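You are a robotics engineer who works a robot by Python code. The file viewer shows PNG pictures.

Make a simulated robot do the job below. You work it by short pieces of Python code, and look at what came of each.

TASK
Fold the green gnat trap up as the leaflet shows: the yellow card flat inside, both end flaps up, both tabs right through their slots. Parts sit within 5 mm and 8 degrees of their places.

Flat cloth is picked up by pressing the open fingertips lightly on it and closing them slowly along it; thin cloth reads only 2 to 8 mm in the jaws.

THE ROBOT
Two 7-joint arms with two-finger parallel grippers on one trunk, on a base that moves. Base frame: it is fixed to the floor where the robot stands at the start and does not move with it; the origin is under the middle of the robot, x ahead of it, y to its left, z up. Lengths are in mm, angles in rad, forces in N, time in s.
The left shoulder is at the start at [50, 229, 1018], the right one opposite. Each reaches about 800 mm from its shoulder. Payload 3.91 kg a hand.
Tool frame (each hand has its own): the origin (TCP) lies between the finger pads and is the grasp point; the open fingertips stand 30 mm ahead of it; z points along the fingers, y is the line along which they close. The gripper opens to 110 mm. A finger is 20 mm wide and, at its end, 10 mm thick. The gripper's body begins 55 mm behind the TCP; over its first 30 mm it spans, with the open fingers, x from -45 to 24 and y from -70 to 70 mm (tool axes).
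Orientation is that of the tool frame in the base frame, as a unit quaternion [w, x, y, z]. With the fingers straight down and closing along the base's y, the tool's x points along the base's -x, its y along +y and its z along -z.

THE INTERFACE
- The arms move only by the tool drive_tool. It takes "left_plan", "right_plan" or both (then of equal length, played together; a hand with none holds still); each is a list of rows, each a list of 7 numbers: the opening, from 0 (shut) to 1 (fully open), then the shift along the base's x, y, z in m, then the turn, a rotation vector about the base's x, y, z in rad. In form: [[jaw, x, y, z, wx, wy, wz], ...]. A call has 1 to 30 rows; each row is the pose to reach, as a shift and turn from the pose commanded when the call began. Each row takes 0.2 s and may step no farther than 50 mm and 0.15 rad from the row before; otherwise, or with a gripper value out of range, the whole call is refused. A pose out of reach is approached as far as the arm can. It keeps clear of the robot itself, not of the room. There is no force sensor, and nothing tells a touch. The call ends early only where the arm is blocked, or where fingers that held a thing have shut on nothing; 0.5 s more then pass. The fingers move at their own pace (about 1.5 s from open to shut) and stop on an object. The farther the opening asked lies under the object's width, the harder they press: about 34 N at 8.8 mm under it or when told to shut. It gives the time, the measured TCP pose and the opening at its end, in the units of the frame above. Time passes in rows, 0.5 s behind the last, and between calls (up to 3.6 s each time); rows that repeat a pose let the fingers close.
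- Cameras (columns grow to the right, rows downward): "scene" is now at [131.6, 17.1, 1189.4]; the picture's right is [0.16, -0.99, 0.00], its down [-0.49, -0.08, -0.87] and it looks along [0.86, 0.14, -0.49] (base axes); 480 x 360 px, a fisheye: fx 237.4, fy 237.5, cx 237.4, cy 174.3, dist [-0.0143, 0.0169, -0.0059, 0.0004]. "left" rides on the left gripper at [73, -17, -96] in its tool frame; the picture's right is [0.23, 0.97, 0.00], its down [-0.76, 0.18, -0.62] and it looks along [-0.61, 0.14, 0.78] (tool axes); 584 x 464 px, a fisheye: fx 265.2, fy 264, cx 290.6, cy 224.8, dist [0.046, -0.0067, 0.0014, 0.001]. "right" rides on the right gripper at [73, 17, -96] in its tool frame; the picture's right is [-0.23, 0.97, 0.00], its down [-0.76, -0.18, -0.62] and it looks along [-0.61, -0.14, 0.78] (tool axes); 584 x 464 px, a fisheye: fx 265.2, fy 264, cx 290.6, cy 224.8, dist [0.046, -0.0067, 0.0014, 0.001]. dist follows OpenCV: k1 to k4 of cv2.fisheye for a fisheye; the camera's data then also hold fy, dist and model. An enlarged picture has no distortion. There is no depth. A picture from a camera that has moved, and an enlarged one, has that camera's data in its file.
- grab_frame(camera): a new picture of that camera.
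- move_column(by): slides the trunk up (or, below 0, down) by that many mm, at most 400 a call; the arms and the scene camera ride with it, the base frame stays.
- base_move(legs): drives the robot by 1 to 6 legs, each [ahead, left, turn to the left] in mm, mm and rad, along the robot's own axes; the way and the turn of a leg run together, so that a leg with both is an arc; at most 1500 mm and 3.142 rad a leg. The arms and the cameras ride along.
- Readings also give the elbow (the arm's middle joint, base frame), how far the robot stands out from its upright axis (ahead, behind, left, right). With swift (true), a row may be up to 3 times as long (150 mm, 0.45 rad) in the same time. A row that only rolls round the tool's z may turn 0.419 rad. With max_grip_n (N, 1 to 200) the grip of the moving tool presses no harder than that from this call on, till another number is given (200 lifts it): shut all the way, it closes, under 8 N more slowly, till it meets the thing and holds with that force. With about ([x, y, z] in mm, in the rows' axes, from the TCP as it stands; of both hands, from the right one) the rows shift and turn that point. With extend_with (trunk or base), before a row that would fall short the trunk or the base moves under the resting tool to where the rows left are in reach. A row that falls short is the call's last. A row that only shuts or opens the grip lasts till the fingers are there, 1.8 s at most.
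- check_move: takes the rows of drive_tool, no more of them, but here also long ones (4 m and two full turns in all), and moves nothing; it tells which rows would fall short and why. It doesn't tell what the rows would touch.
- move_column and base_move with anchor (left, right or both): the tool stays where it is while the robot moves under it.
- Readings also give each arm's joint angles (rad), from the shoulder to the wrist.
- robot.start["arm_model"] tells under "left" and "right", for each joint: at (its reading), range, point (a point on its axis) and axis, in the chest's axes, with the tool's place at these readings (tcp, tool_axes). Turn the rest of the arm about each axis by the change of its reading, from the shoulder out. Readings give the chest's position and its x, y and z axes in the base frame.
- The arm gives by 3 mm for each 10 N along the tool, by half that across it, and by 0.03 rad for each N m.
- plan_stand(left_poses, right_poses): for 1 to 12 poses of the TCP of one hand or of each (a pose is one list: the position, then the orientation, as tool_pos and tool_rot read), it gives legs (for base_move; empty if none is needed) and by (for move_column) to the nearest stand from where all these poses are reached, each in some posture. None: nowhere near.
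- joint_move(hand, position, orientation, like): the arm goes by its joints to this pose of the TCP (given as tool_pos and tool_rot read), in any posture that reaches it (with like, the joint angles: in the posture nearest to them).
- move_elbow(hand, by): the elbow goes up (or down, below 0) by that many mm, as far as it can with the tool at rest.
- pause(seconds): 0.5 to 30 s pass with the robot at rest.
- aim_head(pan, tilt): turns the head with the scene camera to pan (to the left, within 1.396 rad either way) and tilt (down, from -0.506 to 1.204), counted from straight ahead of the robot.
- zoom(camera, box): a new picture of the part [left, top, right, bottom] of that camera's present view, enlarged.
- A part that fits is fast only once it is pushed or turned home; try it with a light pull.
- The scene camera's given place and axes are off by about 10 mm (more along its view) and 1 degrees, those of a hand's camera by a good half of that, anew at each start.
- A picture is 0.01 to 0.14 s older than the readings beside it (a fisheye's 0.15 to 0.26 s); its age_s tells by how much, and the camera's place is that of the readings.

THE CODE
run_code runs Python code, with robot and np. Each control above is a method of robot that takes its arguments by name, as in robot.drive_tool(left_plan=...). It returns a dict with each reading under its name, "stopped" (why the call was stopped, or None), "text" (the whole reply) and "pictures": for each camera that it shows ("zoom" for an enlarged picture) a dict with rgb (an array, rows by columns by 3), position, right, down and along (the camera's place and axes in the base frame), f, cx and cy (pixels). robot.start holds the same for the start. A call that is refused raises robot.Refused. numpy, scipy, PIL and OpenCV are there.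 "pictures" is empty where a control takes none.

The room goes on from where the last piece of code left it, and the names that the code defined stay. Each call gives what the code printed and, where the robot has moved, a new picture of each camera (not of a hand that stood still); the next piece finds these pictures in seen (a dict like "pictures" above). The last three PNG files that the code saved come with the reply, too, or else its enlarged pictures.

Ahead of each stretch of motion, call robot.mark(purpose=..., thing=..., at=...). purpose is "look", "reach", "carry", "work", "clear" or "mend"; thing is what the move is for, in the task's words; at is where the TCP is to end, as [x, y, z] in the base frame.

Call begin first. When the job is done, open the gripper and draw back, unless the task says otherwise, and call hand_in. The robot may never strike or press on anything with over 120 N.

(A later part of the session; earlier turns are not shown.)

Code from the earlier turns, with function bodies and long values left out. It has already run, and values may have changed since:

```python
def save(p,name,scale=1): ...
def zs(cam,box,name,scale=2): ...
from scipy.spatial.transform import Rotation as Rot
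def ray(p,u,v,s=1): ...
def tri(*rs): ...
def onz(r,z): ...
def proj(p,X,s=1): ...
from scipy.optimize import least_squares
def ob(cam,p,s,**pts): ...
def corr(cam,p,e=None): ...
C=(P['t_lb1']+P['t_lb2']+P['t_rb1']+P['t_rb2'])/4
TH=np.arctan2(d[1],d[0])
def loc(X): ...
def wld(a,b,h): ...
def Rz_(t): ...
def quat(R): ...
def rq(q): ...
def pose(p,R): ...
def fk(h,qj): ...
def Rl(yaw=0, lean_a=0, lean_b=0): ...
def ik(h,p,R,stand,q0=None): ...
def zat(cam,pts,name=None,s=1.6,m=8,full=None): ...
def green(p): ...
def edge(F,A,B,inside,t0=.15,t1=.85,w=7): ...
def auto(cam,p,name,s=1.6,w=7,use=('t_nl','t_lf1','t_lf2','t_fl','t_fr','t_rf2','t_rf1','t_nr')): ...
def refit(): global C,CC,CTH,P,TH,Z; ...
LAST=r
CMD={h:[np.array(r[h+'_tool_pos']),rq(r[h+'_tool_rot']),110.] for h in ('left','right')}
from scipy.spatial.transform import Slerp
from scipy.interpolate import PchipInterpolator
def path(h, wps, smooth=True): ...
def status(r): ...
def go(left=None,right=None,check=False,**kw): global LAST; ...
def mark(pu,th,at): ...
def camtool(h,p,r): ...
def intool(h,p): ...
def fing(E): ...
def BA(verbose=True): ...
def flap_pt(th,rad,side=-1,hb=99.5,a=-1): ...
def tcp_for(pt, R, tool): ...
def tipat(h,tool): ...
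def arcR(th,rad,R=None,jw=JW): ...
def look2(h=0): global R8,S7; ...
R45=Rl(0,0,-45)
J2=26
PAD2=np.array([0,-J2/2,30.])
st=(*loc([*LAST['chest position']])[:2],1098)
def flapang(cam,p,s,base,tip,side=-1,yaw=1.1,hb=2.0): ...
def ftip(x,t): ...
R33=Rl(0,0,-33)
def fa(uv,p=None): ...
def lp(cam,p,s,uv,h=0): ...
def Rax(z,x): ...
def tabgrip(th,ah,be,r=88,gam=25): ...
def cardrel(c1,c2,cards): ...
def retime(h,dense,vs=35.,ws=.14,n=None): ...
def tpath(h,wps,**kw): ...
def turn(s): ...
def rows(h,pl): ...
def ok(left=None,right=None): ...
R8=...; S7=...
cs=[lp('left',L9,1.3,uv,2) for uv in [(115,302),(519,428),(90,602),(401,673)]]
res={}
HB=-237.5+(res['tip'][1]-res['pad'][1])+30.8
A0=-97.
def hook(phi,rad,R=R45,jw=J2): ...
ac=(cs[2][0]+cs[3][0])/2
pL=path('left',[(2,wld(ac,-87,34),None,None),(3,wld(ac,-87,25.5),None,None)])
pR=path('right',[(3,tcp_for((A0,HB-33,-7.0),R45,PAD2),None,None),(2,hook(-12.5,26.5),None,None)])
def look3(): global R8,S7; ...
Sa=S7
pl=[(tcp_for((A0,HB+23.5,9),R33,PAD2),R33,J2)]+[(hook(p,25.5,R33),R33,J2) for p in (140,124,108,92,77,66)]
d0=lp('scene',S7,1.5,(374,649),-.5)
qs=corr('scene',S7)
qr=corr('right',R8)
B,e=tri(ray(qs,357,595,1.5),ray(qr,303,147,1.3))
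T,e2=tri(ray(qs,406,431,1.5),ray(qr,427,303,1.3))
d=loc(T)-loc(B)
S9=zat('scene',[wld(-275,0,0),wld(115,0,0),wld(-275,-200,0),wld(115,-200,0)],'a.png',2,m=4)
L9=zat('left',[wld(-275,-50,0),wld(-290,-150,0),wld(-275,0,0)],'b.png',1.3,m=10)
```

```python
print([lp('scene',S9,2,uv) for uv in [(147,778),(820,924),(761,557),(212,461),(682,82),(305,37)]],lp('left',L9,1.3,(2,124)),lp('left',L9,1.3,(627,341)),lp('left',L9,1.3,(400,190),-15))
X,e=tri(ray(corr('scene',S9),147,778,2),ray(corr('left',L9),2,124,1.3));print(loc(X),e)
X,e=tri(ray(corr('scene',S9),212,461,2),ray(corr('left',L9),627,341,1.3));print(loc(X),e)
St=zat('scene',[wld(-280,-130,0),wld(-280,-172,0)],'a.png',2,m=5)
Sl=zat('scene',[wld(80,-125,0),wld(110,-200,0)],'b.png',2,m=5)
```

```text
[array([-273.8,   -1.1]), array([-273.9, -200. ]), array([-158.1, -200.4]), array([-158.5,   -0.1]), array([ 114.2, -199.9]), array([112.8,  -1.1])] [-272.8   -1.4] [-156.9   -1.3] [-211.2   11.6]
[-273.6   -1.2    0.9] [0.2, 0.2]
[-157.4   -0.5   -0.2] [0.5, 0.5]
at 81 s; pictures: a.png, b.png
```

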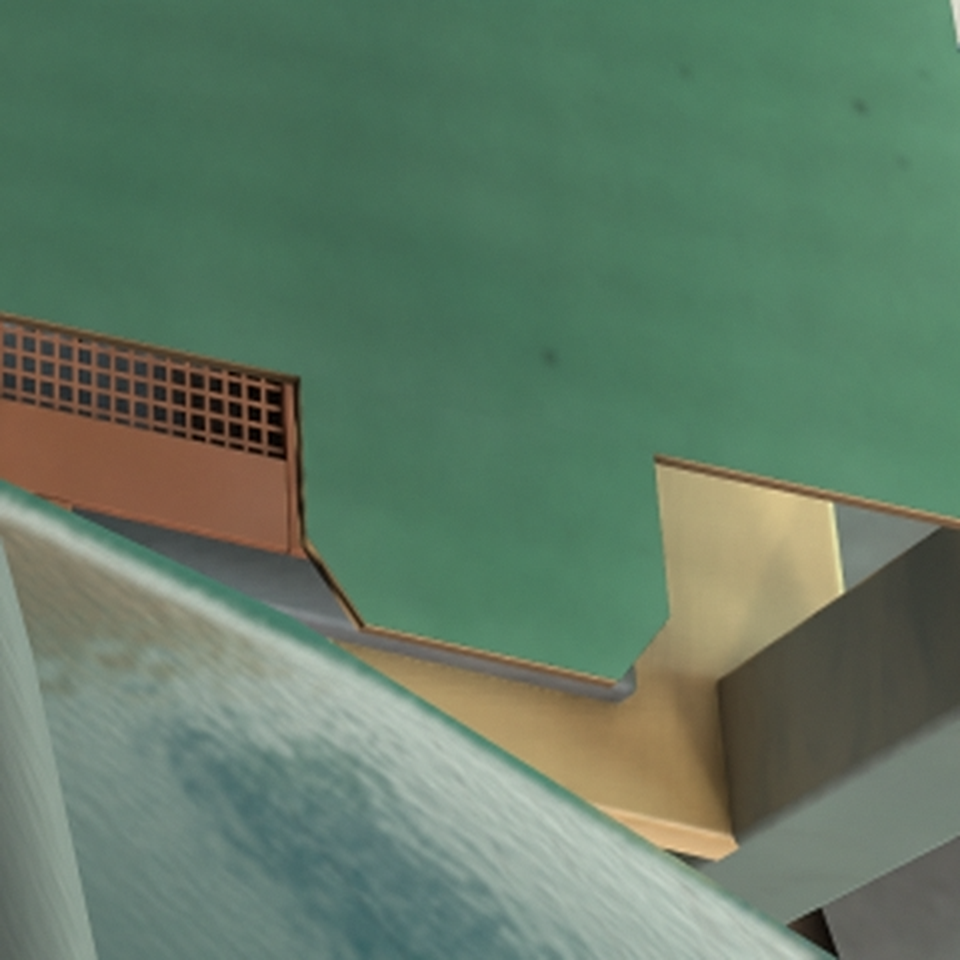

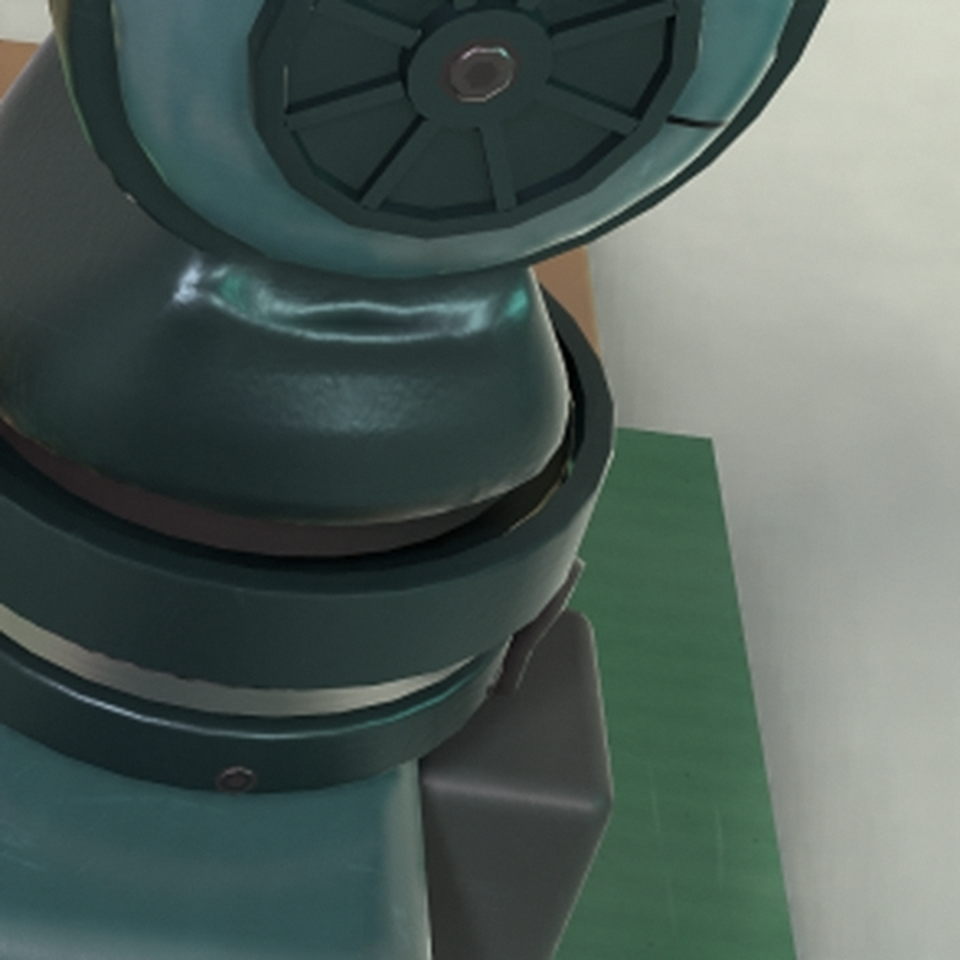

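```python
print([lp('scene',St,2,uv)-[-273.9,-150.2] for uv in [(302,376),(307,538),(364,624),(615,680),(668,620),(654,454)]])
def box(x,y,z,st=5): return np.array(np.meshgrid(*[np.linspace(a,b,max(2,int(abs(b-a)/st)+1)) for a,b in (x,y,z)])).reshape(3,-1).T
def handpts(h,w):
    sg=-1 if h=='left' else 1;d={}
    for nm,s in (('f+',1),('f-',-1)): d[nm]=np.vstack([box((-10,10),(s*w/2,s*(w/2+10)),(5,31),2.5),box((-10,10),(s*w/2,s*(w/2+14)),(-55,5),2.5)])
    d['body']=np.vstack([box((-24,24),(-70,70),(-115,-55),8),box((-45,-22),(-22,22),(-112,-60),8),box((-36,36),(-36,36),(-230,-115),12)])
    d['cam']=box((58,102),(sg*17-20,sg*17+20),(-128,-82),8)
    return d
def L_(X): return Rz_(-TH).apply(X-C)-[0,0,2]
def dbox(X,lo,hi):
    q=np.maximum(np.array(lo)-X,X-np.array(hi));return (np.linalg.norm(np.maximum(q,0),axis=1)+np.minimum(q.max(1),0)).min()
def dwall(X,ah,bc,th,Ln,sgn):
    t=np.radians(th);D=X-[ah,bc,-1.5];Y=np.c_[sgn*D[:,0]*np.cos(t)+D[:,2]*np.sin(t),D[:,1],-sgn*D[:,0]*np.sin(t)+D[:,2]*np.cos(t)]
    d=dbox(Y,(0,-100,-1.5),(Ln,100,1.5))
    if sgn<0: d=min(d,dbox(Y,(0,-67,-1.5),(134,-33,1.5)),dbox(Y,(0,33,-1.5),(134,67,1.5)))
    return d
def clear(h,p,R,w,ac=-98,bc=-100.6,t1=0,t2=0):
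    out={}
    for nm,pt in handpts(h,max(w,3)).items():
        X=L_(p+R.apply(pt))
        out[nm]=dict(table=dbox(X,(-212,-375,-45),(420,1000,-15)),board=dbox(X,(-161,-186,-15),(215,430,-3)),tab=dwall(X,ac-60,bc,t1,116,-1),slot=dwall(X,ac+60,bc,t2,152,1),flap=min(dbox(X,(ac-45,bc+s*101-3,0),(ac+45,bc+s*101+3,29)) for s in (1,-1)))
    return out
def report(h,pl,cfg=None,lim=10):
    for i,(p,R,w) in enumerate(pl):
        c=clear(h,p,R,w,**(cfg[i] if cfg else {}));l=[(a,b,round(float(v),1)) for a in c for b,v in c[a].items() if v<lim]
        if l: print(i,loc(p),l)
AH=-158;BL=-1
Pg,Rg=tabgrip(0,AH,BL,88,25);zg=Rg.apply([0,0,1]);sl=Slerp([0,1],Rot.concatenate([CMD['left'][1],Rg]))
pL=tpath('left',[(4,wld(-99,-85,66),sl(.03),90),(8,wld(-205,15,100),sl(.55),50),(6,Pg-52*zg+[0,0,28],sl(.97),26),(3,Pg-46*zg,Rg,24)],vs=30)
report('left',pL)
pR=tpath('right',[(3,tcp_for((-92,-228,28),R33,PAD2),R33,J2),(8,tcp_for((80,-222,18),R45,PAD2),R45,J2),(3,tcp_for((100,-210,-4),R45,PAD2),R45,J2)],n=len(pL))
report('right',pR)
ok(pL,pR)
q0=LAST['left_joint angles']
for p,R,w in pL[::2]: q0,e,el=ik('left',p,R,st,q0);print(q0,e,el)
```

```text
[array([-0.5, 15.7]), array([-13.9,  15.8]), array([-19.8,  11.1]), array([-19.8, -10.8]), array([-14.1, -15.9]), array([ -0.6, -16.1])]
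0 [-98.3 -86.5  40.3] [('f+', 'board', 9.8), ('f+', 'slot', 7.7), ('f-', 'tab', 8.0)]
0 [ -96.6 -219.6   57.9] [('f-', 'flap', 9.0)]
18 [  98.2 -223.4   31.3] [('f-', 'table', 6.2)]
19 [ 100.  -222.    28.4] [('f-', 'table', 3.2), ('f-', 'slot', 8.9)]
20 left hand would fall short: row 15, 16, 17, 18, 19, 20 (row 15: joint 4 at its end (1 is at the shoulder); short by 14.0 mm and 0.14 rad; no clear posture reaches the last pose from here; it does with the base -71.0 mm ahead and 71.0 to the left; it does with the tool turned by [-0.157, -0.105, -0.192] rad about the base axes; with extend_with the robot looks for a place from which the rows are in reach)
[ 1.9    0.082 -1.96   1.614  1.915 -1.205 -0.156] 0.0 [-161.8  192.3  328.5]
[ 1.931  0.225 -1.89   1.705  2.011 -1.181 -0.091] 0.0 [-169.   236.1  337.4]
[ 1.914  0.441 -1.866  1.887  2.069 -1.047  0.03 ] 0.0 [-184.3  300.3  326.7]
[ 1.881  0.659 -1.86   2.062  2.11  -0.895  0.127] 0.0 [-211.7  360.2  308.1]
[ 1.832  0.876 -1.87   2.221  2.142 -0.733  0.194] 0.0 [-250.5  411.3  284.5]
[ 1.757  1.075 -1.894  2.36   2.174 -0.558  0.222] 0.0 [-295.4  449.   259.4]
[ 1.607  1.239 -1.922  2.468  2.231 -0.353  0.155] 0.0 [-339.1  472.4  232.6]
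[ 0.504  1.329 -1.033  2.513  2.145 -0.3    0.121] 4.5 [-405.2  482.3  160.7]
[-0.496  0.979 -0.226  2.513  1.946 -0.445  0.13 ] 3.7 [-524.8  440.2   70.6]
[-0.672  0.744 -0.211  2.417  2.039 -0.491 -0.094] 0.0 [-586.4  392.2   42.3]
at 81 s; pictures: scene
```

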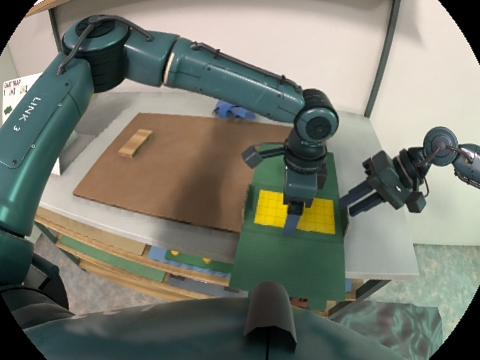

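```python
def sm(u): u=np.clip(u,0,1);return u*u*(3-2*u)
def trial(gam,dz,fw=60):
    Pg,Rg=tabgrip(0,AH,BL,90,gam);zg=Rg.apply([0,0,1]);sl=Slerp([0,1],Rot.concatenate([CMD['left'][1],Rg]))
    pl=tpath('left',[(4,wld(-99,-85,66),sl(.03),90),(8,wld(-205,15,90),sl(.55),50),(6,Pg-48*zg+[0,0,20],sl(.97),26),(3,Pg-44*zg,Rg,24)],n=14)+[(Pg,Rg,24)]
    pl+=[(*tabgrip(t,AH+fw*sm((t-20)/70),BL,90,gam),0) for t in np.linspace(0,126,15)[1:]]
    print(gam,dz,end=': ');ok([(p-[0,0,dz],R,w) for p,R,w in pl]);return pl
for gam,dz in [(25,80),(18,0),(18,60),(18,110),(25,130)]: trial(gam,dz)
```

```text
25 80: 29 left hand would fall short: row 13, 14 (row 13: the arm would meet the robot's body; short by 12.0 mm and 0.07 rad; another posture of the arm reaches the last pose; with extend_with the robot looks for a place from which the rows are in reach)
18 0: 29 every row is in reach
18 60: 29 every row is in reach
18 110: 29 every row is in reach
25 130: 29 left hand would fall short: row 13, 14 (row 13: the arm would meet the robot's body; short by 12.0 mm and 0.07 rad; another posture of the arm reaches the last pose; with extend_with the robot looks for a place from which the rows are in reach)
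at 81 s; pictures: scene
```

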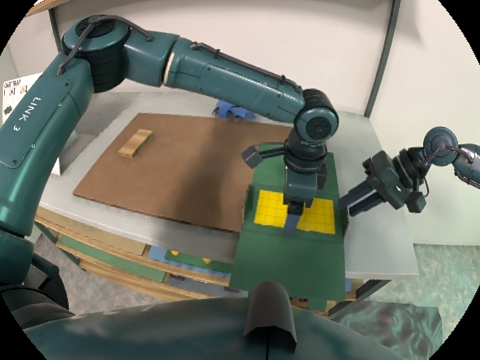

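```python
GAM=18;FW=22
pl=trial(GAM,0,FW)
cfg=[{}]*15+[dict(ac=-98+FW*sm((t-20)/70),t1=t) for t in np.linspace(0,126,15)[1:]]
report('left',pl,cfg,lim=14)
print('closed');report('left',[(*tabgrip(t,AH+FW,BL,90,GAM),w) for t,w in ((126,0),(120,0),(120,14))],[dict(ac=-98+FW,t1=a,t2=b) for a,b in ((126,110),(120,120),(120,120))],lim=25)
def slotpose(th,ah,be,r=137,dep=None,jw=J2,gam=20,pit=None):
    # pose that puts the outer pad on the slot wall's side edge; pit: how far the fingers point into the wall's plane from outside in
    t=np.radians(th);er=np.array([np.cos(t),0,np.sin(t)]);n=np.array([-np.sin(t),0,np.cos(t)]);u=sm(th/75)
    pit=np.radians(45*(1-u) if pit is None else pit);g=np.radians(gam*sm((th-20)/80));dep=6+18*sm((th-2)/40) if dep is None else dep
    z=(np.array([0,np.cos(g),0])-er*np.sin(g))*np.cos(pit)-n*np.sin(pit);R=Rax(z,-(er*np.cos(g)+np.array([0,np.sin(g),0])))
    edge=np.array([ah,be,-1.5])+r*er-1.5*n
    return tcp_for(edge,R,[0,-jw/2,30-dep]),R,jw
AS=AH+120+FW;BR=-200.3
ts=np.linspace(0,120,21);ps=[slotpose(t,AS,BR) for t in ts]
ok(right=[(tcp_for((0,-228,28),R45,PAD2),R45,J2)]+ps)
report('right',ps,[dict(ac=-98+FW,t1=126 if t<112 else 120,t2=t) for t in ts],lim=16)
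q0=LAST['right_joint angles']
for p,R,w in ps[::2]: q0,e,el=ik('right',p,R,st,q0);print(q0,e,el)
```

```text
18 0: 29 every row is in reach
12 [-262.7   44.1   14.5] [('f+', 'tab', 12.6)]
13 [-261.6   40.8    0.5] [('f+', 'tab', 13.7), ('f-', 'tab', 13.7)]
14 [-248.    -1.     0.5] [('f+', 'tab', 10.5), ('f-', 'tab', 10.5), ('body', 'table', 11.7)]
15 [-246.9   -1.    14.6] [('f+', 'tab', -0.0), ('f-', 'tab', -0.0)]
16 [-243.6   -1.    28.3] [('f+', 'tab', -0.0), ('f-', 'tab', -0.0)]
17 [-237.6   -1.    41.4] [('f+', 'tab', -0.0), ('f-', 'tab', -0.0)]
18 [-227.9   -1.    53.4] [('f+', 'tab', -0.0), ('f-', 'tab', -0.0)]
19 [-215.2   -1.    64.1] [('f+', 'tab', -0.0), ('f-', 'tab', -0.0)]
20 [-200.4   -1.    73.3] [('f+', 'tab', -0.0), ('f-', 'tab', 0.0)]
21 [-184.2   -1.    80.7] [('f+', 'tab', -0.0), ('f-', 'tab', -0.0)]
22 [-167.4   -1.    86.1] [('f+', 'tab', -0.0), ('f-', 'tab', -0.0)]
23 [-151.1   -1.    89.4] [('f+', 'tab', -0.0), ('f-', 'tab', -0.0)]
24 [-136.    -1.    90.5] [('f+', 'tab', -0.0), ('f-', 'tab', 0.0)]
25 [-121.9   -1.    89.4] [('f+', 'tab', -0.0), ('f-', 'tab', -0.0)]
26 [-108.2   -1.    86.1] [('f+', 'tab', -0.0), ('f-', 'tab', -0.0)]
27 [-95.1  -1.   80.7] [('f+', 'tab', -0.0), ('f-', 'tab', -0.0)]
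28 [-83.1  -1.   73.3] [('f+', 'tab', -0.0), ('f-', 'tab', -0.0)]
closed
0 [-83.1  -1.   73.3] [('f+', 'tab', -0.0), ('f-', 'tab', -0.0), ('f-', 'slot', 18.5), ('f-', 'flap', 24.3)]
1 [-91.   -1.   78.4] [('f+', 'tab', -0.0), ('f+', 'slot', 15.4), ('f-', 'tab', -0.0), ('f-', 'slot', 7.3)]
2 [-91.   -1.   78.4] [('f+', 'tab', 5.5), ('f+', 'slot', 18.1), ('f-', 'tab', 5.5), ('f-', 'slot', 4.6)]
22 right hand would fall short: row 6, 7, 8, 9, 10, 11, 12, 13, 14, 15, 16, 17, 18, 19, 20, 21, 22 (row 6: joint 7 at its end (1 is at the shoulder); short by 11.0 mm and 0.122 rad; another posture of the arm reaches the last pose; with extend_with the robot looks for a place from which the rows are in reach)
0 [ 121.  -208.1   25.2] [('f+', 'board', 13.4), ('f+', 'slot', 10.4), ('f-', 'table', -0.0), ('f-', 'board', 9.4), ('f-', 'slot', 0.3)]
1 [ 117.7 -208.1   38.9] [('f+', 'slot', 10.4), ('f-', 'table', 13.0), ('f-', 'board', 12.0), ('f-', 'slot', -0.1)]
2 [ 113.4 -207.4   50.8] [('f+', 'slot', 9.8), ('f-', 'slot', 0.1)]
3 [ 108.2 -206.    61.5] [('f+', 'slot', 9.1), ('f-', 'slot', 0.2)]
4 [ 102.3 -204.3   71.7] [('f+', 'slot', 8.8), ('f-', 'slot', 0.4)]
5 [  95.3 -202.6   81.7] [('f+', 'slot', 9.4), ('f-', 'slot', 0.2)]
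6 [  87.1 -201.5   91.8] [('f+', 'slot', 11.1), ('f-', 'slot', 0.2)]
7 [  77.4 -201.9  101.7] [('f+', 'slot', 13.7), ('f-', 'slot', 0.0)]
8 [  66.5 -203.1  110.9] [('f-', 'slot', -0.2)]
9 [  54.9 -204.3  119. ] [('f-', 'slot', -0.1)]
10 [  42.6 -205.1  125.9] [('f-', 'slot', -0.1)]
11 [  29.5 -205.8  131.5] [('f-', 'slot', -0.0)]
12 [  15.8 -206.1  135.8] [('f-', 'slot', -0.0)]
13 [   1.6 -206.1  138.5] [('f-', 'slot', -0.0)]
14 [ -12.9 -206.   139.8] [('f-', 'slot', -0.0)]
15 [ -27.5 -206.   139.5] [('f-', 'slot', -0.0)]
16 [ -42.  -205.9  137.6] [('f+', 'tab', 14.0), ('f-', 'slot', -0.0)]
17 [ -56.2 -205.9  134.1] [('f+', 'tab', 14.1), ('f-', 'slot', -0.0)]
18 [ -69.9 -205.9  129.2] [('f+', 'tab', 13.0), ('f-', 'tab', 14.8), ('f-', 'slot', -0.0)]
19 [ -83.1 -205.9  122.9] [('f+', 'tab', 5.3), ('f-', 'tab', 9.3), ('f-', 'slot', -0.0)]
20 [ -95.5 -205.9  115.2] [('f+', 'tab', 9.9), ('f-', 'tab', 4.8), ('f-', 'slot', -0.0)]
[ 1.32   0.435 -1.198  0.685 -1.142  1.414 -3.002] 0.0 [-176.3 -386.3  170.4]
[ 1.252  0.594 -1.124  1.008 -1.168  1.235 -3.002] 0.0 [-201.8 -431.2  159.7]
[ 0.906  0.496 -0.469  1.254 -1.571  1.36  -3.002] 14.1 [-229.  -412.3   78.5]
[ 0.78   0.486 -0.32   1.48  -1.571  1.336 -3.002] 56.6 [-249.7 -411.9   51.7]
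[ 0.717  0.413 -0.154  1.64  -1.571  1.456 -3.002] 105.6 [-255.7 -394.3   33.3]
[ 0.721  0.255  0.06   1.745 -1.571  1.744 -3.002] 146.4 [-245.1 -352.    23.4]
[ 0.764  0.129  0.211  1.854 -1.535  2.007 -3.002] 171.2 [-231.7 -316.7   27. ]
[ 0.768  0.179  0.161  2.042 -1.513  2.007 -3.002] 188.9 [-232.4 -331.    29.8]
[ 0.776  0.219  0.131  2.244 -1.511  2.007 -3.002] 206.1 [-232.3 -342.4   33.5]
[ 0.791  0.246  0.116  2.455 -1.516  2.007 -3.002] 224.4 [-230.7 -350.4   38.2]
[ 0.887  0.281  0.067  2.513 -1.492  2.007 -3.002] 245.6 [-214.9 -359.9   62.7]
at 81 s; pictures: scene
```

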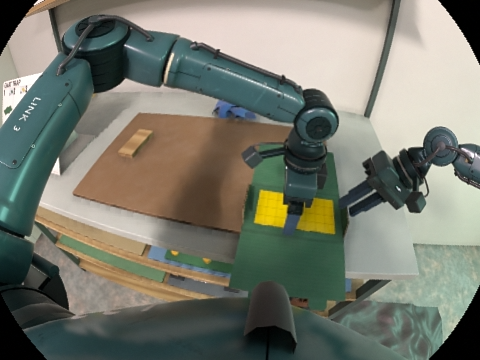

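```python
def slotpose(th,ah,be,r=137,dep=None,jw=J2,gam=20,pit=None,off=0):
    t=np.radians(th);er=np.array([np.cos(t),0,np.sin(t)]);n=np.array([-np.sin(t),0,np.cos(t)]);u=sm(th/75)
    pit=np.radians(45*(1-u) if pit is None else pit);g=np.radians(gam*sm((th-20)/80));dep=6+18*sm((th-2)/40) if dep is None else dep
    z=(np.array([0,np.cos(g),0])-er*np.sin(g))*np.cos(pit)-n*np.sin(pit);R=Rax(z,(er*np.cos(g)+np.array([0,np.sin(g),0])))
    edge=np.array([ah,be,-1.5])+r*er-(1.5+off)*n
    return tcp_for(edge,R,[0,jw/2,30-dep]),R,jw
ps=[slotpose(t,AS,BR) for t in ts]
q0=np.array(LAST['right_joint angles']);q0[6]=0
for p,R,w in ps[::2]: q0,e,el=ik('right',p,R,st,q0);print(q0,e,el)
def rflip(s):
    R=Rl(-180*sm((s-.08)/.88)*.35-180*.65*np.clip((s-.08)/.88,0,1),0,-33-12*s)
    pt=PchipInterpolator([0,.12,.8,1],np.array([loc(CMD['right'][0]),[-90,-238,72],[95,-245,66],[AS+137,-240,48]]))(s)
    return wld(*pt),R,J2
pR=retime('right',[rflip(s) for s in np.linspace(0,1,200)[1:]],vs=25,ws=.145);print(len(pR))
report('right',pR)
ok(right=pR[3::4]+[pR[-1]]+ps[:5])
```

```text
[ 1.494  0.452 -1.733  0.685 -0.662  1.285  0.035] 0.0 [-171.6 -390.2  210.1]
[ 1.516  0.631 -1.688  1.008 -0.699  1.052 -0.009] 0.0 [-196.4 -439.4  218.7]
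[ 1.444  0.749 -1.571  1.181 -0.651  0.915 -0.199] 0.0 [-219.3 -469.1  204.8]
[ 1.327  0.798 -1.413  1.231 -0.542  0.935 -0.5  ] 0.0 [-233.4 -480.7  182.6]
[ 1.253  0.803 -1.296  1.217 -0.458  1.078 -0.78 ] 0.0 [-238.6 -482.3  168.8]
[ 1.237  0.808 -1.24   1.222 -0.448  1.218 -0.981] 0.0 [-240.6 -483.7  166.8]
[ 1.241  0.863 -1.216  1.331 -0.499  1.244 -1.116] 0.0 [-251.6 -495.9  171.9]
[ 1.226  0.971 -1.193  1.534 -0.58   1.14  -1.218] 0.0 [-276.5 -518.1  177.8]
[ 1.177  1.085 -1.164  1.732 -0.639  1.008 -1.347] 0.0 [-306.3 -538.2  180.7]
[ 1.085  1.193 -1.129  1.901 -0.651  0.865 -1.544] 0.0 [-338.  -554.1  181.6]
[ 0.964  1.288 -1.096  2.037 -0.623  0.721 -1.808] 0.0 [-367.8 -565.4  183.8]
25
12 every row is in reach
at 81 s; pictures: scene
```

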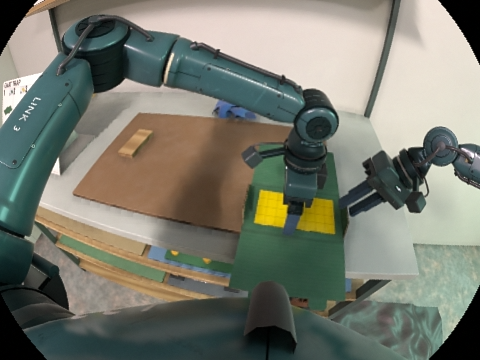

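```python
Pg,Rg=tabgrip(0,AH,BL,89,GAM);zg=Rg.apply([0,0,1]);sl=Slerp([0,1],Rot.concatenate([CMD['left'][1],Rg]))
pL=tpath('left',[(4,wld(-99,-85,66),sl(.03),95),(8,wld(-205,15,90),sl(.55),50),(6,Pg-48*zg+[0,0,20],sl(.97),26),(3,Pg-44*zg,Rg,24)],n=25)
report('left',pL[2:],lim=12)
if ok(pL,pR):
    mark('reach','wall with the tabs',pL[-1][0]);r=go(pL,pR)
    L9=zat('left',[wld(-275,0,0),wld(-160,0,0),wld(-230,-60,0)],'b.png',1.3,m=40)
```

```text
21 [-261.2   42.9    7.9] [('f+', 'tab', 11.8)]
25 every row is in reach
left at [-261.    39.7    1.5] err [-0.4 -1.1  1. ] rot err [-0.007 -0.    -0.002] jaw 24.5 elbow [-485.7  454.2   83.2] q [-0.356, 1.084, -0.574, 2.344, 2.786, -0.365, -0.698]
right at [ 121.4 -239.    46.4] err [ 0.4  1.  -1.6] rot err [-0.     0.001  0.003] jaw 26.2 elbow [-169.  -390.7  247.7] q [1.653, 0.421, -2.168, 0.634, -0.246, 1.316, -0.11]
t 87.0 stopped None chest [187.5, -157.6, 1098.3]
at 87 s; pictures: scene, right, left, b.png
```

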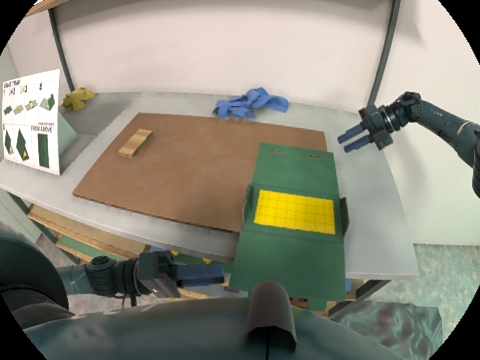

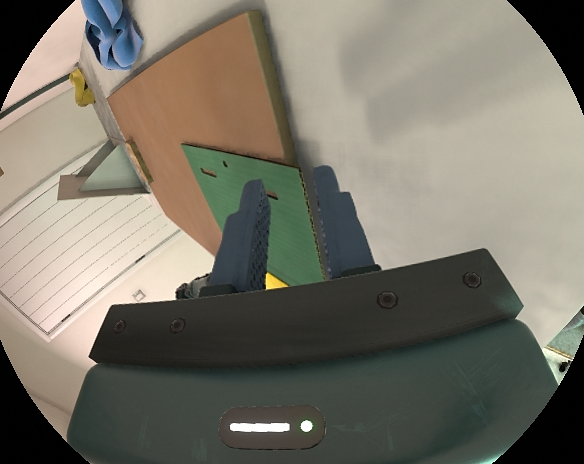

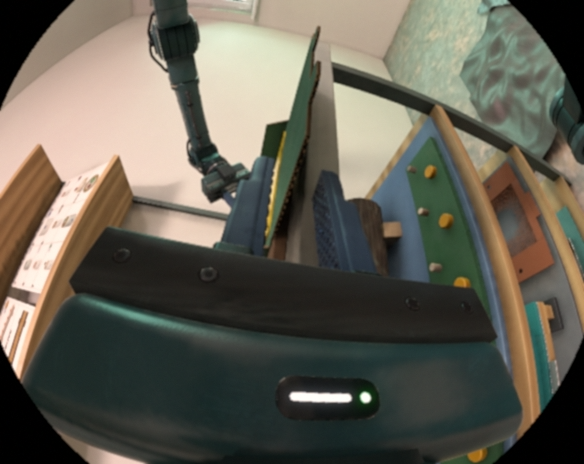

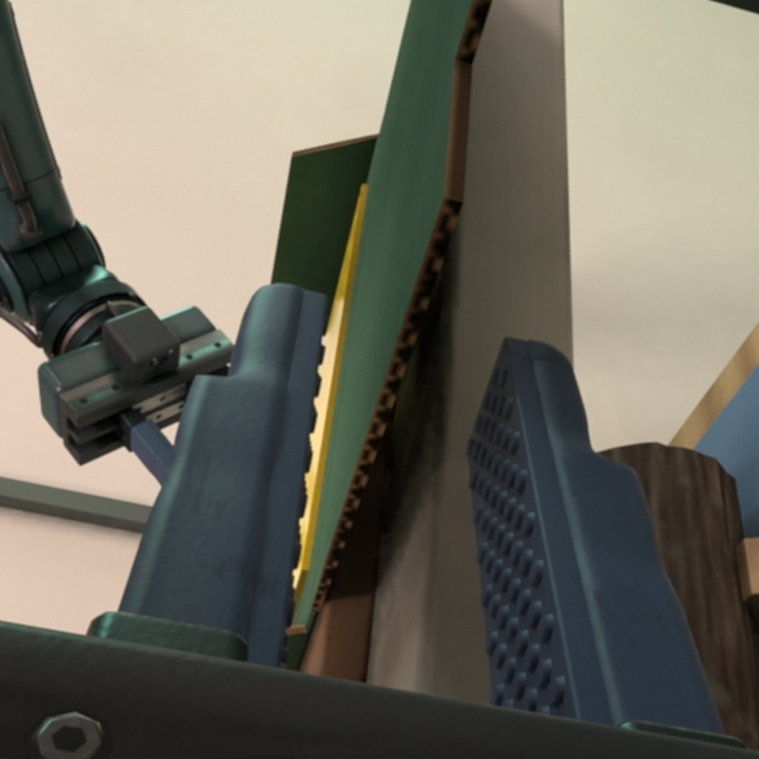

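```python
mark('reach','wall with the tabs',Pg)
r=go(path('left',[(5,Pg,Rg,18)])+[(Pg,Rg,0.)])
L9=zat('left',[wld(-275,0,0),wld(-200,0,0),wld(-290,-160,0)],'b.png',1.3,m=20)
S9=zat('scene',[wld(-275,40,0),wld(-150,40,0),wld(-275,-60,0),wld(-150,-60,0)],'a.png',1.6,m=4)
```

```text
left at [-245.7   -0.7    1.2] err [1.3 0.3 0.7] rot err [ 0.     0.    -0.002] jaw 2.0 elbow [-468.1  429.9   43.3] q [-0.15, 0.955, -0.754, 2.33, 2.436, -0.241, -0.368]
right at [ 121.1 -240.5   48.6] err [ 0.1 -0.5  0.6] rot err [-0.    -0.     0.002] jaw 26.2 elbow [-169.  -390.7  247.7] q [1.656, 0.422, -2.168, 0.637, -0.246, 1.316, -0.108]
t 88.9 stopped None chest [188.5, -155.9, 1096.7]
at 89 s; pictures: scene, left, b.png, a.png
```

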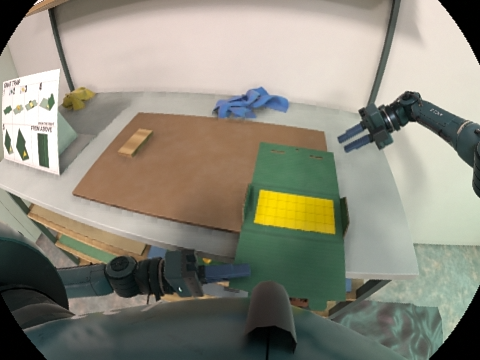

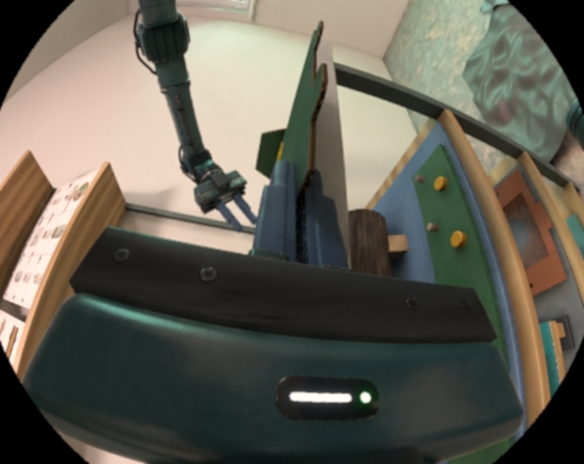

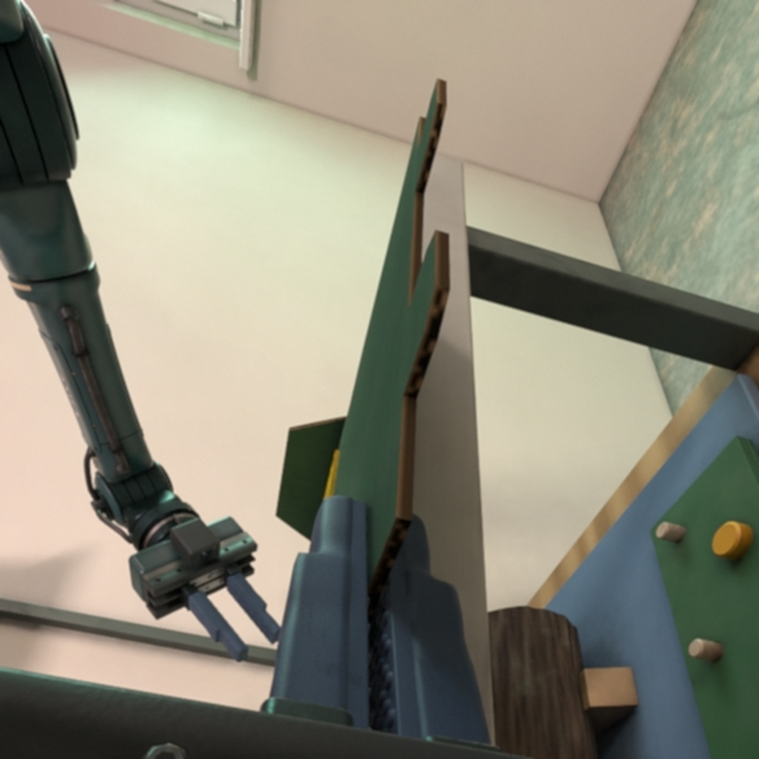

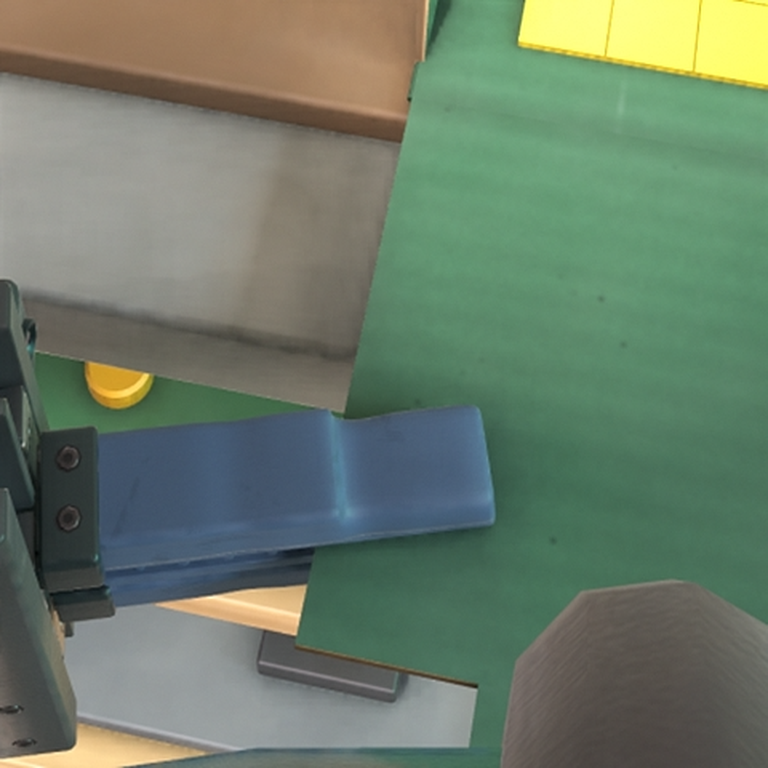

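```python
RG=88.5
def tabp(t): return (*tabgrip(t,AH+FW*sm((t-20)/70),BL,RG,GAM),0.)
pl=[tabp(t) for t in (2,6,11,17,23,29,35,41,47,53,59,65)]
if ok(pl):
    mark('work','wall with the tabs',tabp(124)[0]);r=go(pl)
    S9=zat('scene',[wld(-220,20,100),wld(0,20,0),wld(-220,-200,100),wld(0,-200,0)],'a.png',1.6,m=4)
```

```text
12 every row is in reach
left at [-179.5   -0.8   81.2] err [0.3 0.2 0.4] rot err [ 0.001 -0.008 -0.002] jaw 2.1 elbow [-296.6  450.9  219.6] q [1.517, 1.112, -1.932, 2.356, 2.681, -0.127, 1.216]
right at [ 121.  -240.5   48.4] err [ 0.  -0.5  0.4] rot err [-0.    -0.     0.002] jaw 26.2 elbow [-169.  -390.7  247.7] q [1.655, 0.422, -2.168, 0.635, -0.246, 1.314, -0.11]
t 91.9 stopped None chest [187.3, -157.2, 1098.1]
at 92 s; pictures: scene, left, a.png
```

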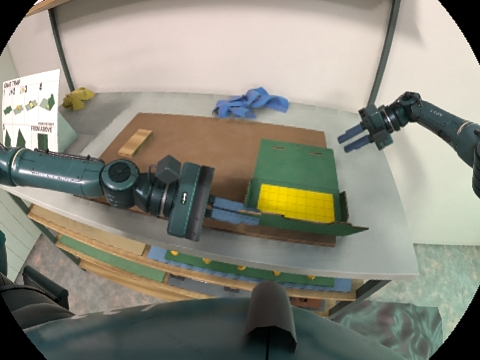

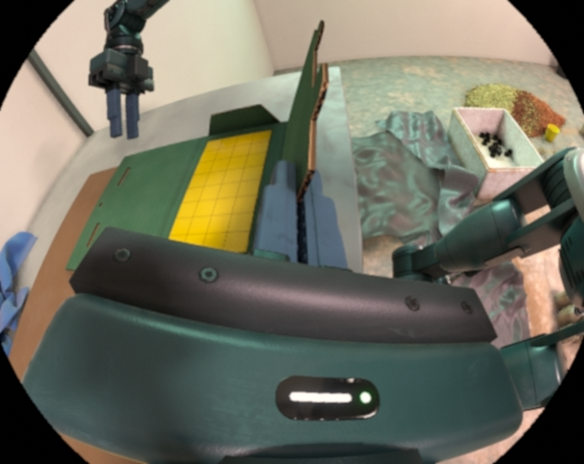

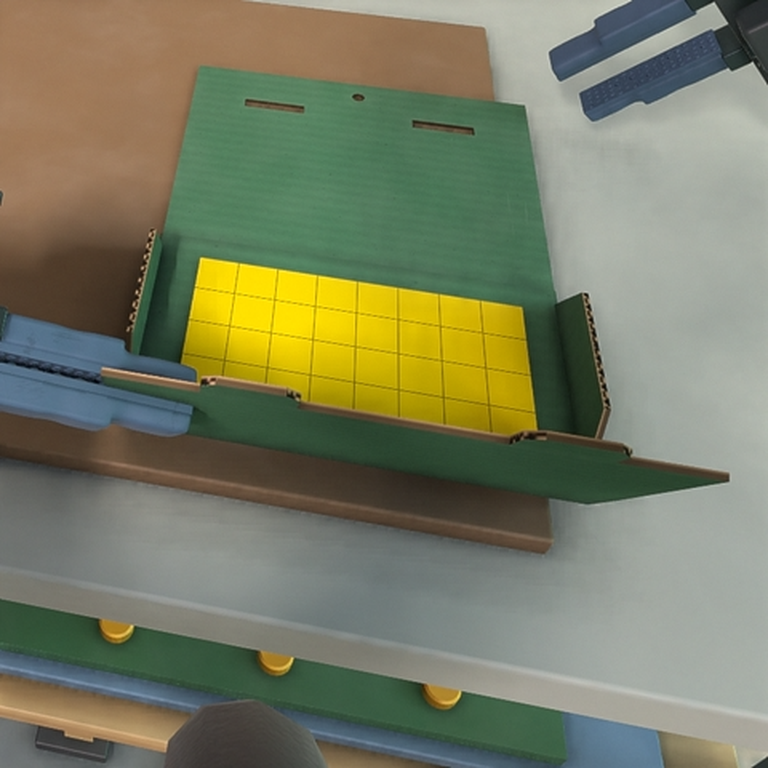

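```python
pl=[tabp(t) for t in (69,75,81,87,93,99,105,111,116,120,123,124)]
Ph,Rh,_=slotpose(0,AS,BR)
pR=path('right',[(12,Ph+wld(0,-14,3)-C,Rh,J2)])
if ok(pl,pR):
    r=go(pl,pR)
    S9=zat('scene',[wld(-140,20,0),wld(135,0,0),wld(-140,-220,0),wld(135,-230,0),wld(-60,-200,115)],'a.png',2,m=4)
    R9=zat('right',[wld(135,-200,0),wld(100,-130,0),wld(135,-220,0)],'b.png',1.3,m=30)
    L9=zat('left',[wld(-136,-200,0),wld(-16,-200,0),wld(-60,-40,112),wld(-16,-40,0)],'c.png',1.3,m=20)
```

```text
12 every row is in reach
left at [-86.4  -3.1  74.5] err [ 0.1 -2.1  0.6] rot err [ 0.003 -0.006  0.   ] jaw 2.1 elbow [-248.1  404.   167.2] q [1.227, 0.86, -1.478, 1.77, 2.642, -0.822, 2.262]
right at [ 120.5 -222.4   27.1] err [-0.5 -0.3 -1.1] rot err [-0.    -0.     0.002] jaw 26.2 elbow [-169.1 -380.6  240.5] q [1.618, 0.391, -2.162, 0.635, -0.244, 1.267, -0.113]
t 94.6 stopped None chest [187.9, -157.4, 1098.6]
at 95 s; pictures: scene, right, left, a.png, b.png, c.png
```

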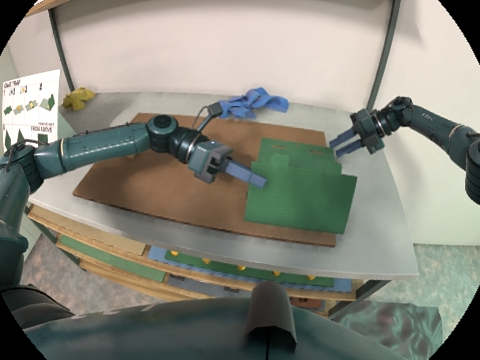

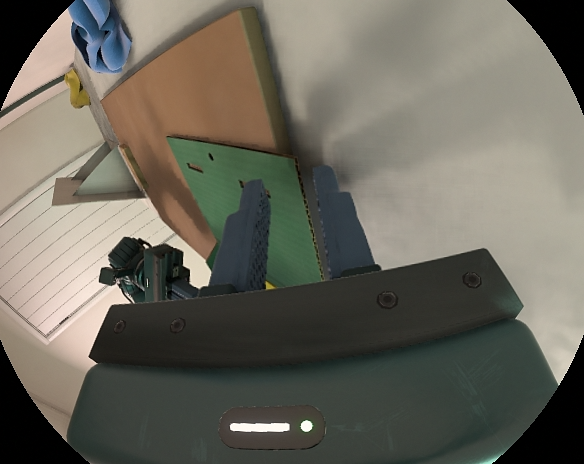

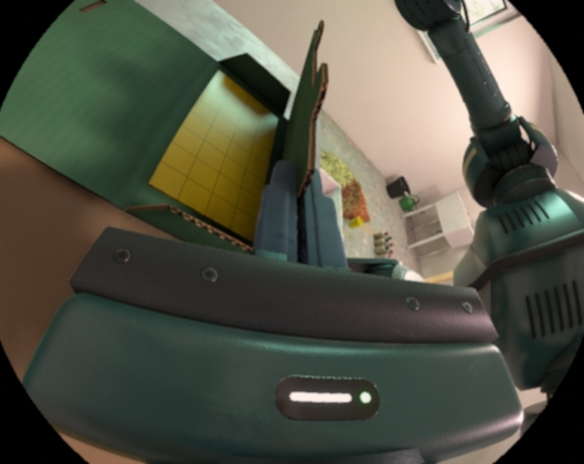

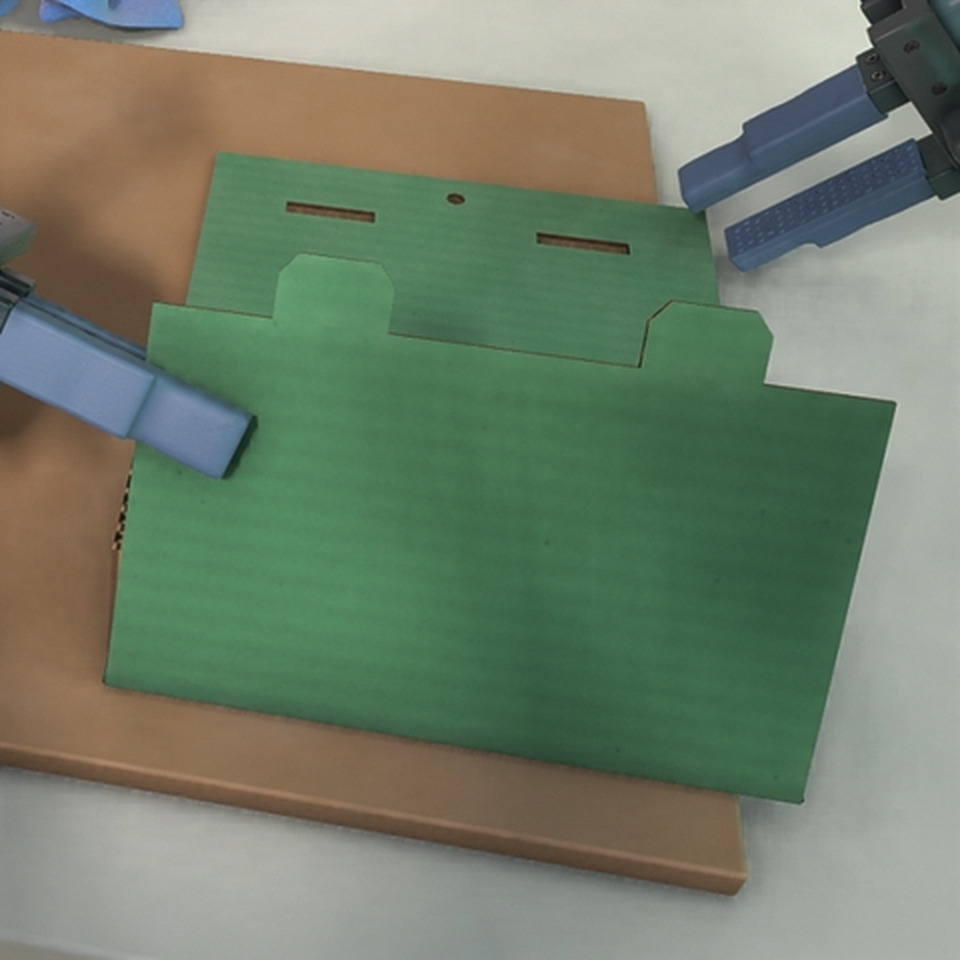

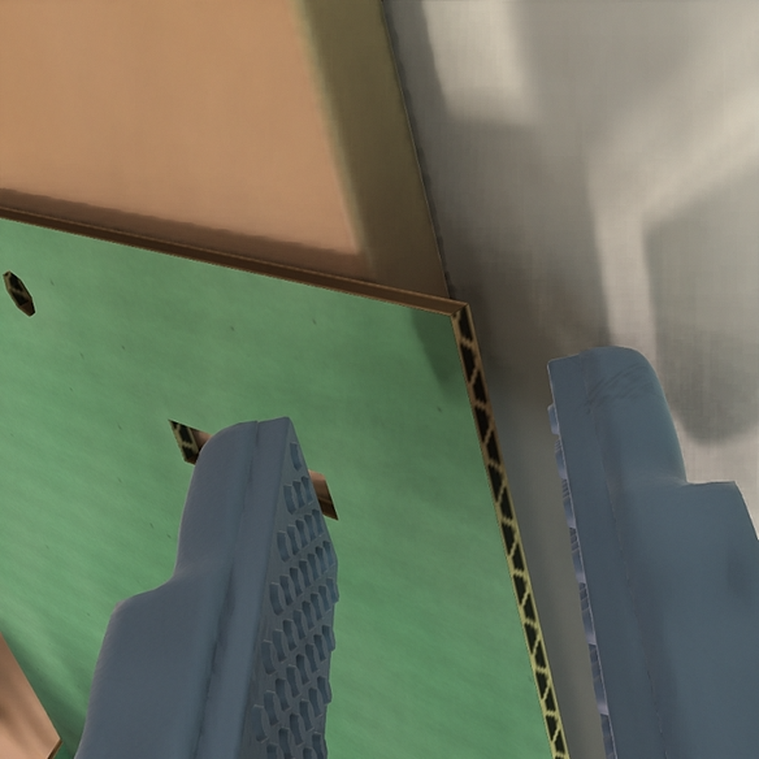

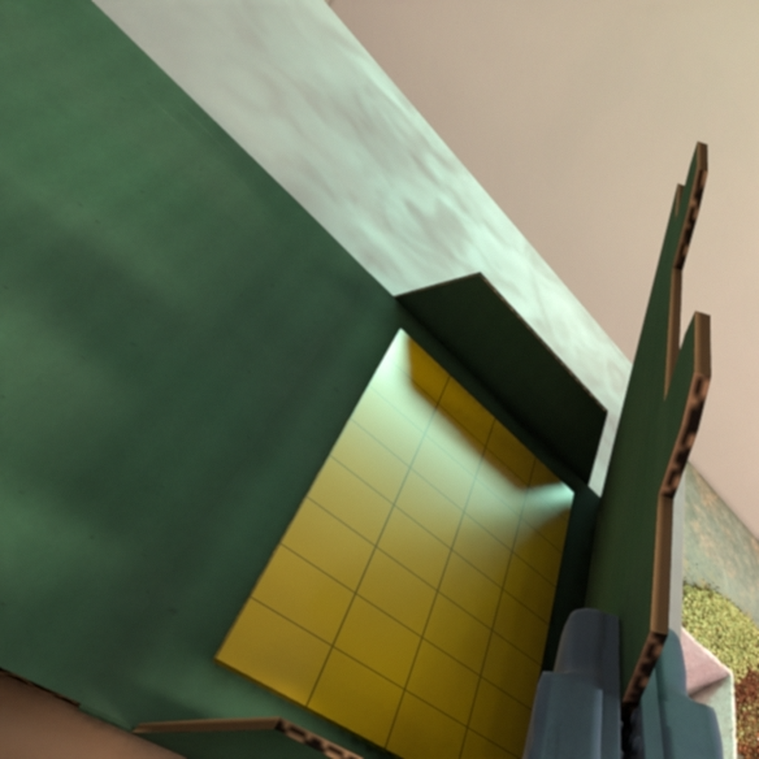

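```python
print([lp('scene',S9,2,uv) for uv in [(217,152),(705,208)]],[lp('scene',S9,2,uv,-1) for uv in [(104,682),(802,800)]])
qs=corr('scene',S9);qr=corr('right',R9)
for n,a,b in [('corner',(705,208),(451,317)),('pad',(724,234),(548,361))]:
    X,e=tri(ray(qs,*a,2),ray(qr,*b,1.3));print(n,loc(X),e)
print(lp('right',R9,1.3,(451,317)),lp('right',R9,1.3,(552,755)),lp('right',R9,1.3,(0,219)),tipat('right',[10,13,30]))
def wallpt(x,t,r,b,nn,sgn=-1):
    # x: floor centre a, b, yaw
    v=np.array([sgn*(60+r*np.cos(t)-nn*np.sin(t)),b,.3+r*np.sin(t)+nn*np.cos(t)]);return wld(x[0],x[1],0)+Rz_(TH+x[2]).apply(v)
o=[((0,100,-1.5),(104,682)),((0,-100,-1.5),(802,800)),((116,100,-1.5),(152,304)),((116,-100,-1.5),(896,403)),((135.3,61,-1.5),(299,255)),((135.3,-61,-1.5),(758,312))]
s=least_squares(lambda x:np.concatenate([proj(qs,wallpt(x,x[3],*a),2)-uv for a,uv in o]+[proj(qs,wallpt(x,0,152,b,1.5,1),2)-uv for b,uv in ((100,(217,152)),(-100,(705,208)))]),[-76,-100,0,2.16]);print(s.x[:2],np.degrees(s.x[2:]),s.fun.round(1))
```

```text
[array([136.7,  -2.1]), array([ 138.5, -202.9])] [array([-135.6,   -1.8]), array([-135.4, -202.6])]
corner [ 137.5 -202.8    2.1] [0.2, 0.2]
pad [ 130.5 -210.5   -3.7] [0.8, 0.8]
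[ 137.1 -202.4] [  74.6 -202.3] [ 136.9 -108.3] [ 130.5 -210.4   -5.3]
[ -74.703 -102.188] [  0.027 122.747] [ 1.3  0.1 -0.6  0.3  0.3 -0.3 -0.3  0.7  0.6 -0.8 -0.1  1.   0.1 -1.4
 -1.5  0.8]
at 95 s; pictures: none, as the robot has not moved
```

```python
AS=-15.;BR=-202.4
Ph,Rh,_=slotpose(0,AS,BR,dep=5.5)
mark('reach','wall with the slots',Ph)
r=go(right=path('right',[(2,Ph+wld(0,-6,.3)-C,Rh,J2),(2,Ph,Rh,J2)]))
pl=[slotpose(t,AS,BR) for t in (1.5,4,8,13,18,24,30,36,42,48,54,60)]
if ok(right=pl):
    mark('work','wall with the slots',slotpose(105,AS,BR)[0]);r=go(right=pl)
    S9=zat('scene',[wld(-140,20,0),wld(60,0,130),wld(-140,-220,0),wld(60,-230,130)],'a.png',1.6,m=4)
    L9=zat('left',[wld(-136,-200,0),wld(-16,-200,0),wld(-60,-40,112),wld(-16,-40,0)],'c.png',1.3,m=20)
```

```text
left at [-86.3  -3.   74.4] err [ 0.2 -2.   0.5] rot err [ 0.003 -0.006  0.   ] jaw 2.1 elbow [-248.1  404.   167.2] q [1.227, 0.86, -1.478, 1.77, 2.642, -0.82, 2.262]
right at [ 121.4 -209.3   24.6] err [-0.6  1.3 -1. ] rot err [-0.     0.001  0.005] jaw 26.2 elbow [-165.6 -377.7  236.9] q [1.616, 0.379, -2.157, 0.651, -0.248, 1.244, -0.099]
t 95.9 stopped None chest [188.0, -157.4, 1098.5]
12 every row is in reach
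left at [-86.6  -3.1  74.6] err [-0.1 -2.1  0.7] rot err [-0.001 -0.009 -0.01 ] jaw 2.1 elbow [-246.1  402.9  165. ] q [1.225, 0.857, -1.475, 1.765, 2.646, -0.831, 2.253]
right at [  42.4 -209.2  128. ] err [-1.2 -1.9  2.1] rot err [-0.001  0.001  0.   ] jaw 26.3 elbow [-235.4 -487.1  207.8] q [1.452, 0.81, -1.613, 1.197, -0.178, 1.189, -1.138]
t 98.7 stopped None chest [188.0, -157.3, 1098.6]
at 99 s; pictures: scene, right, a.png, c.png
```

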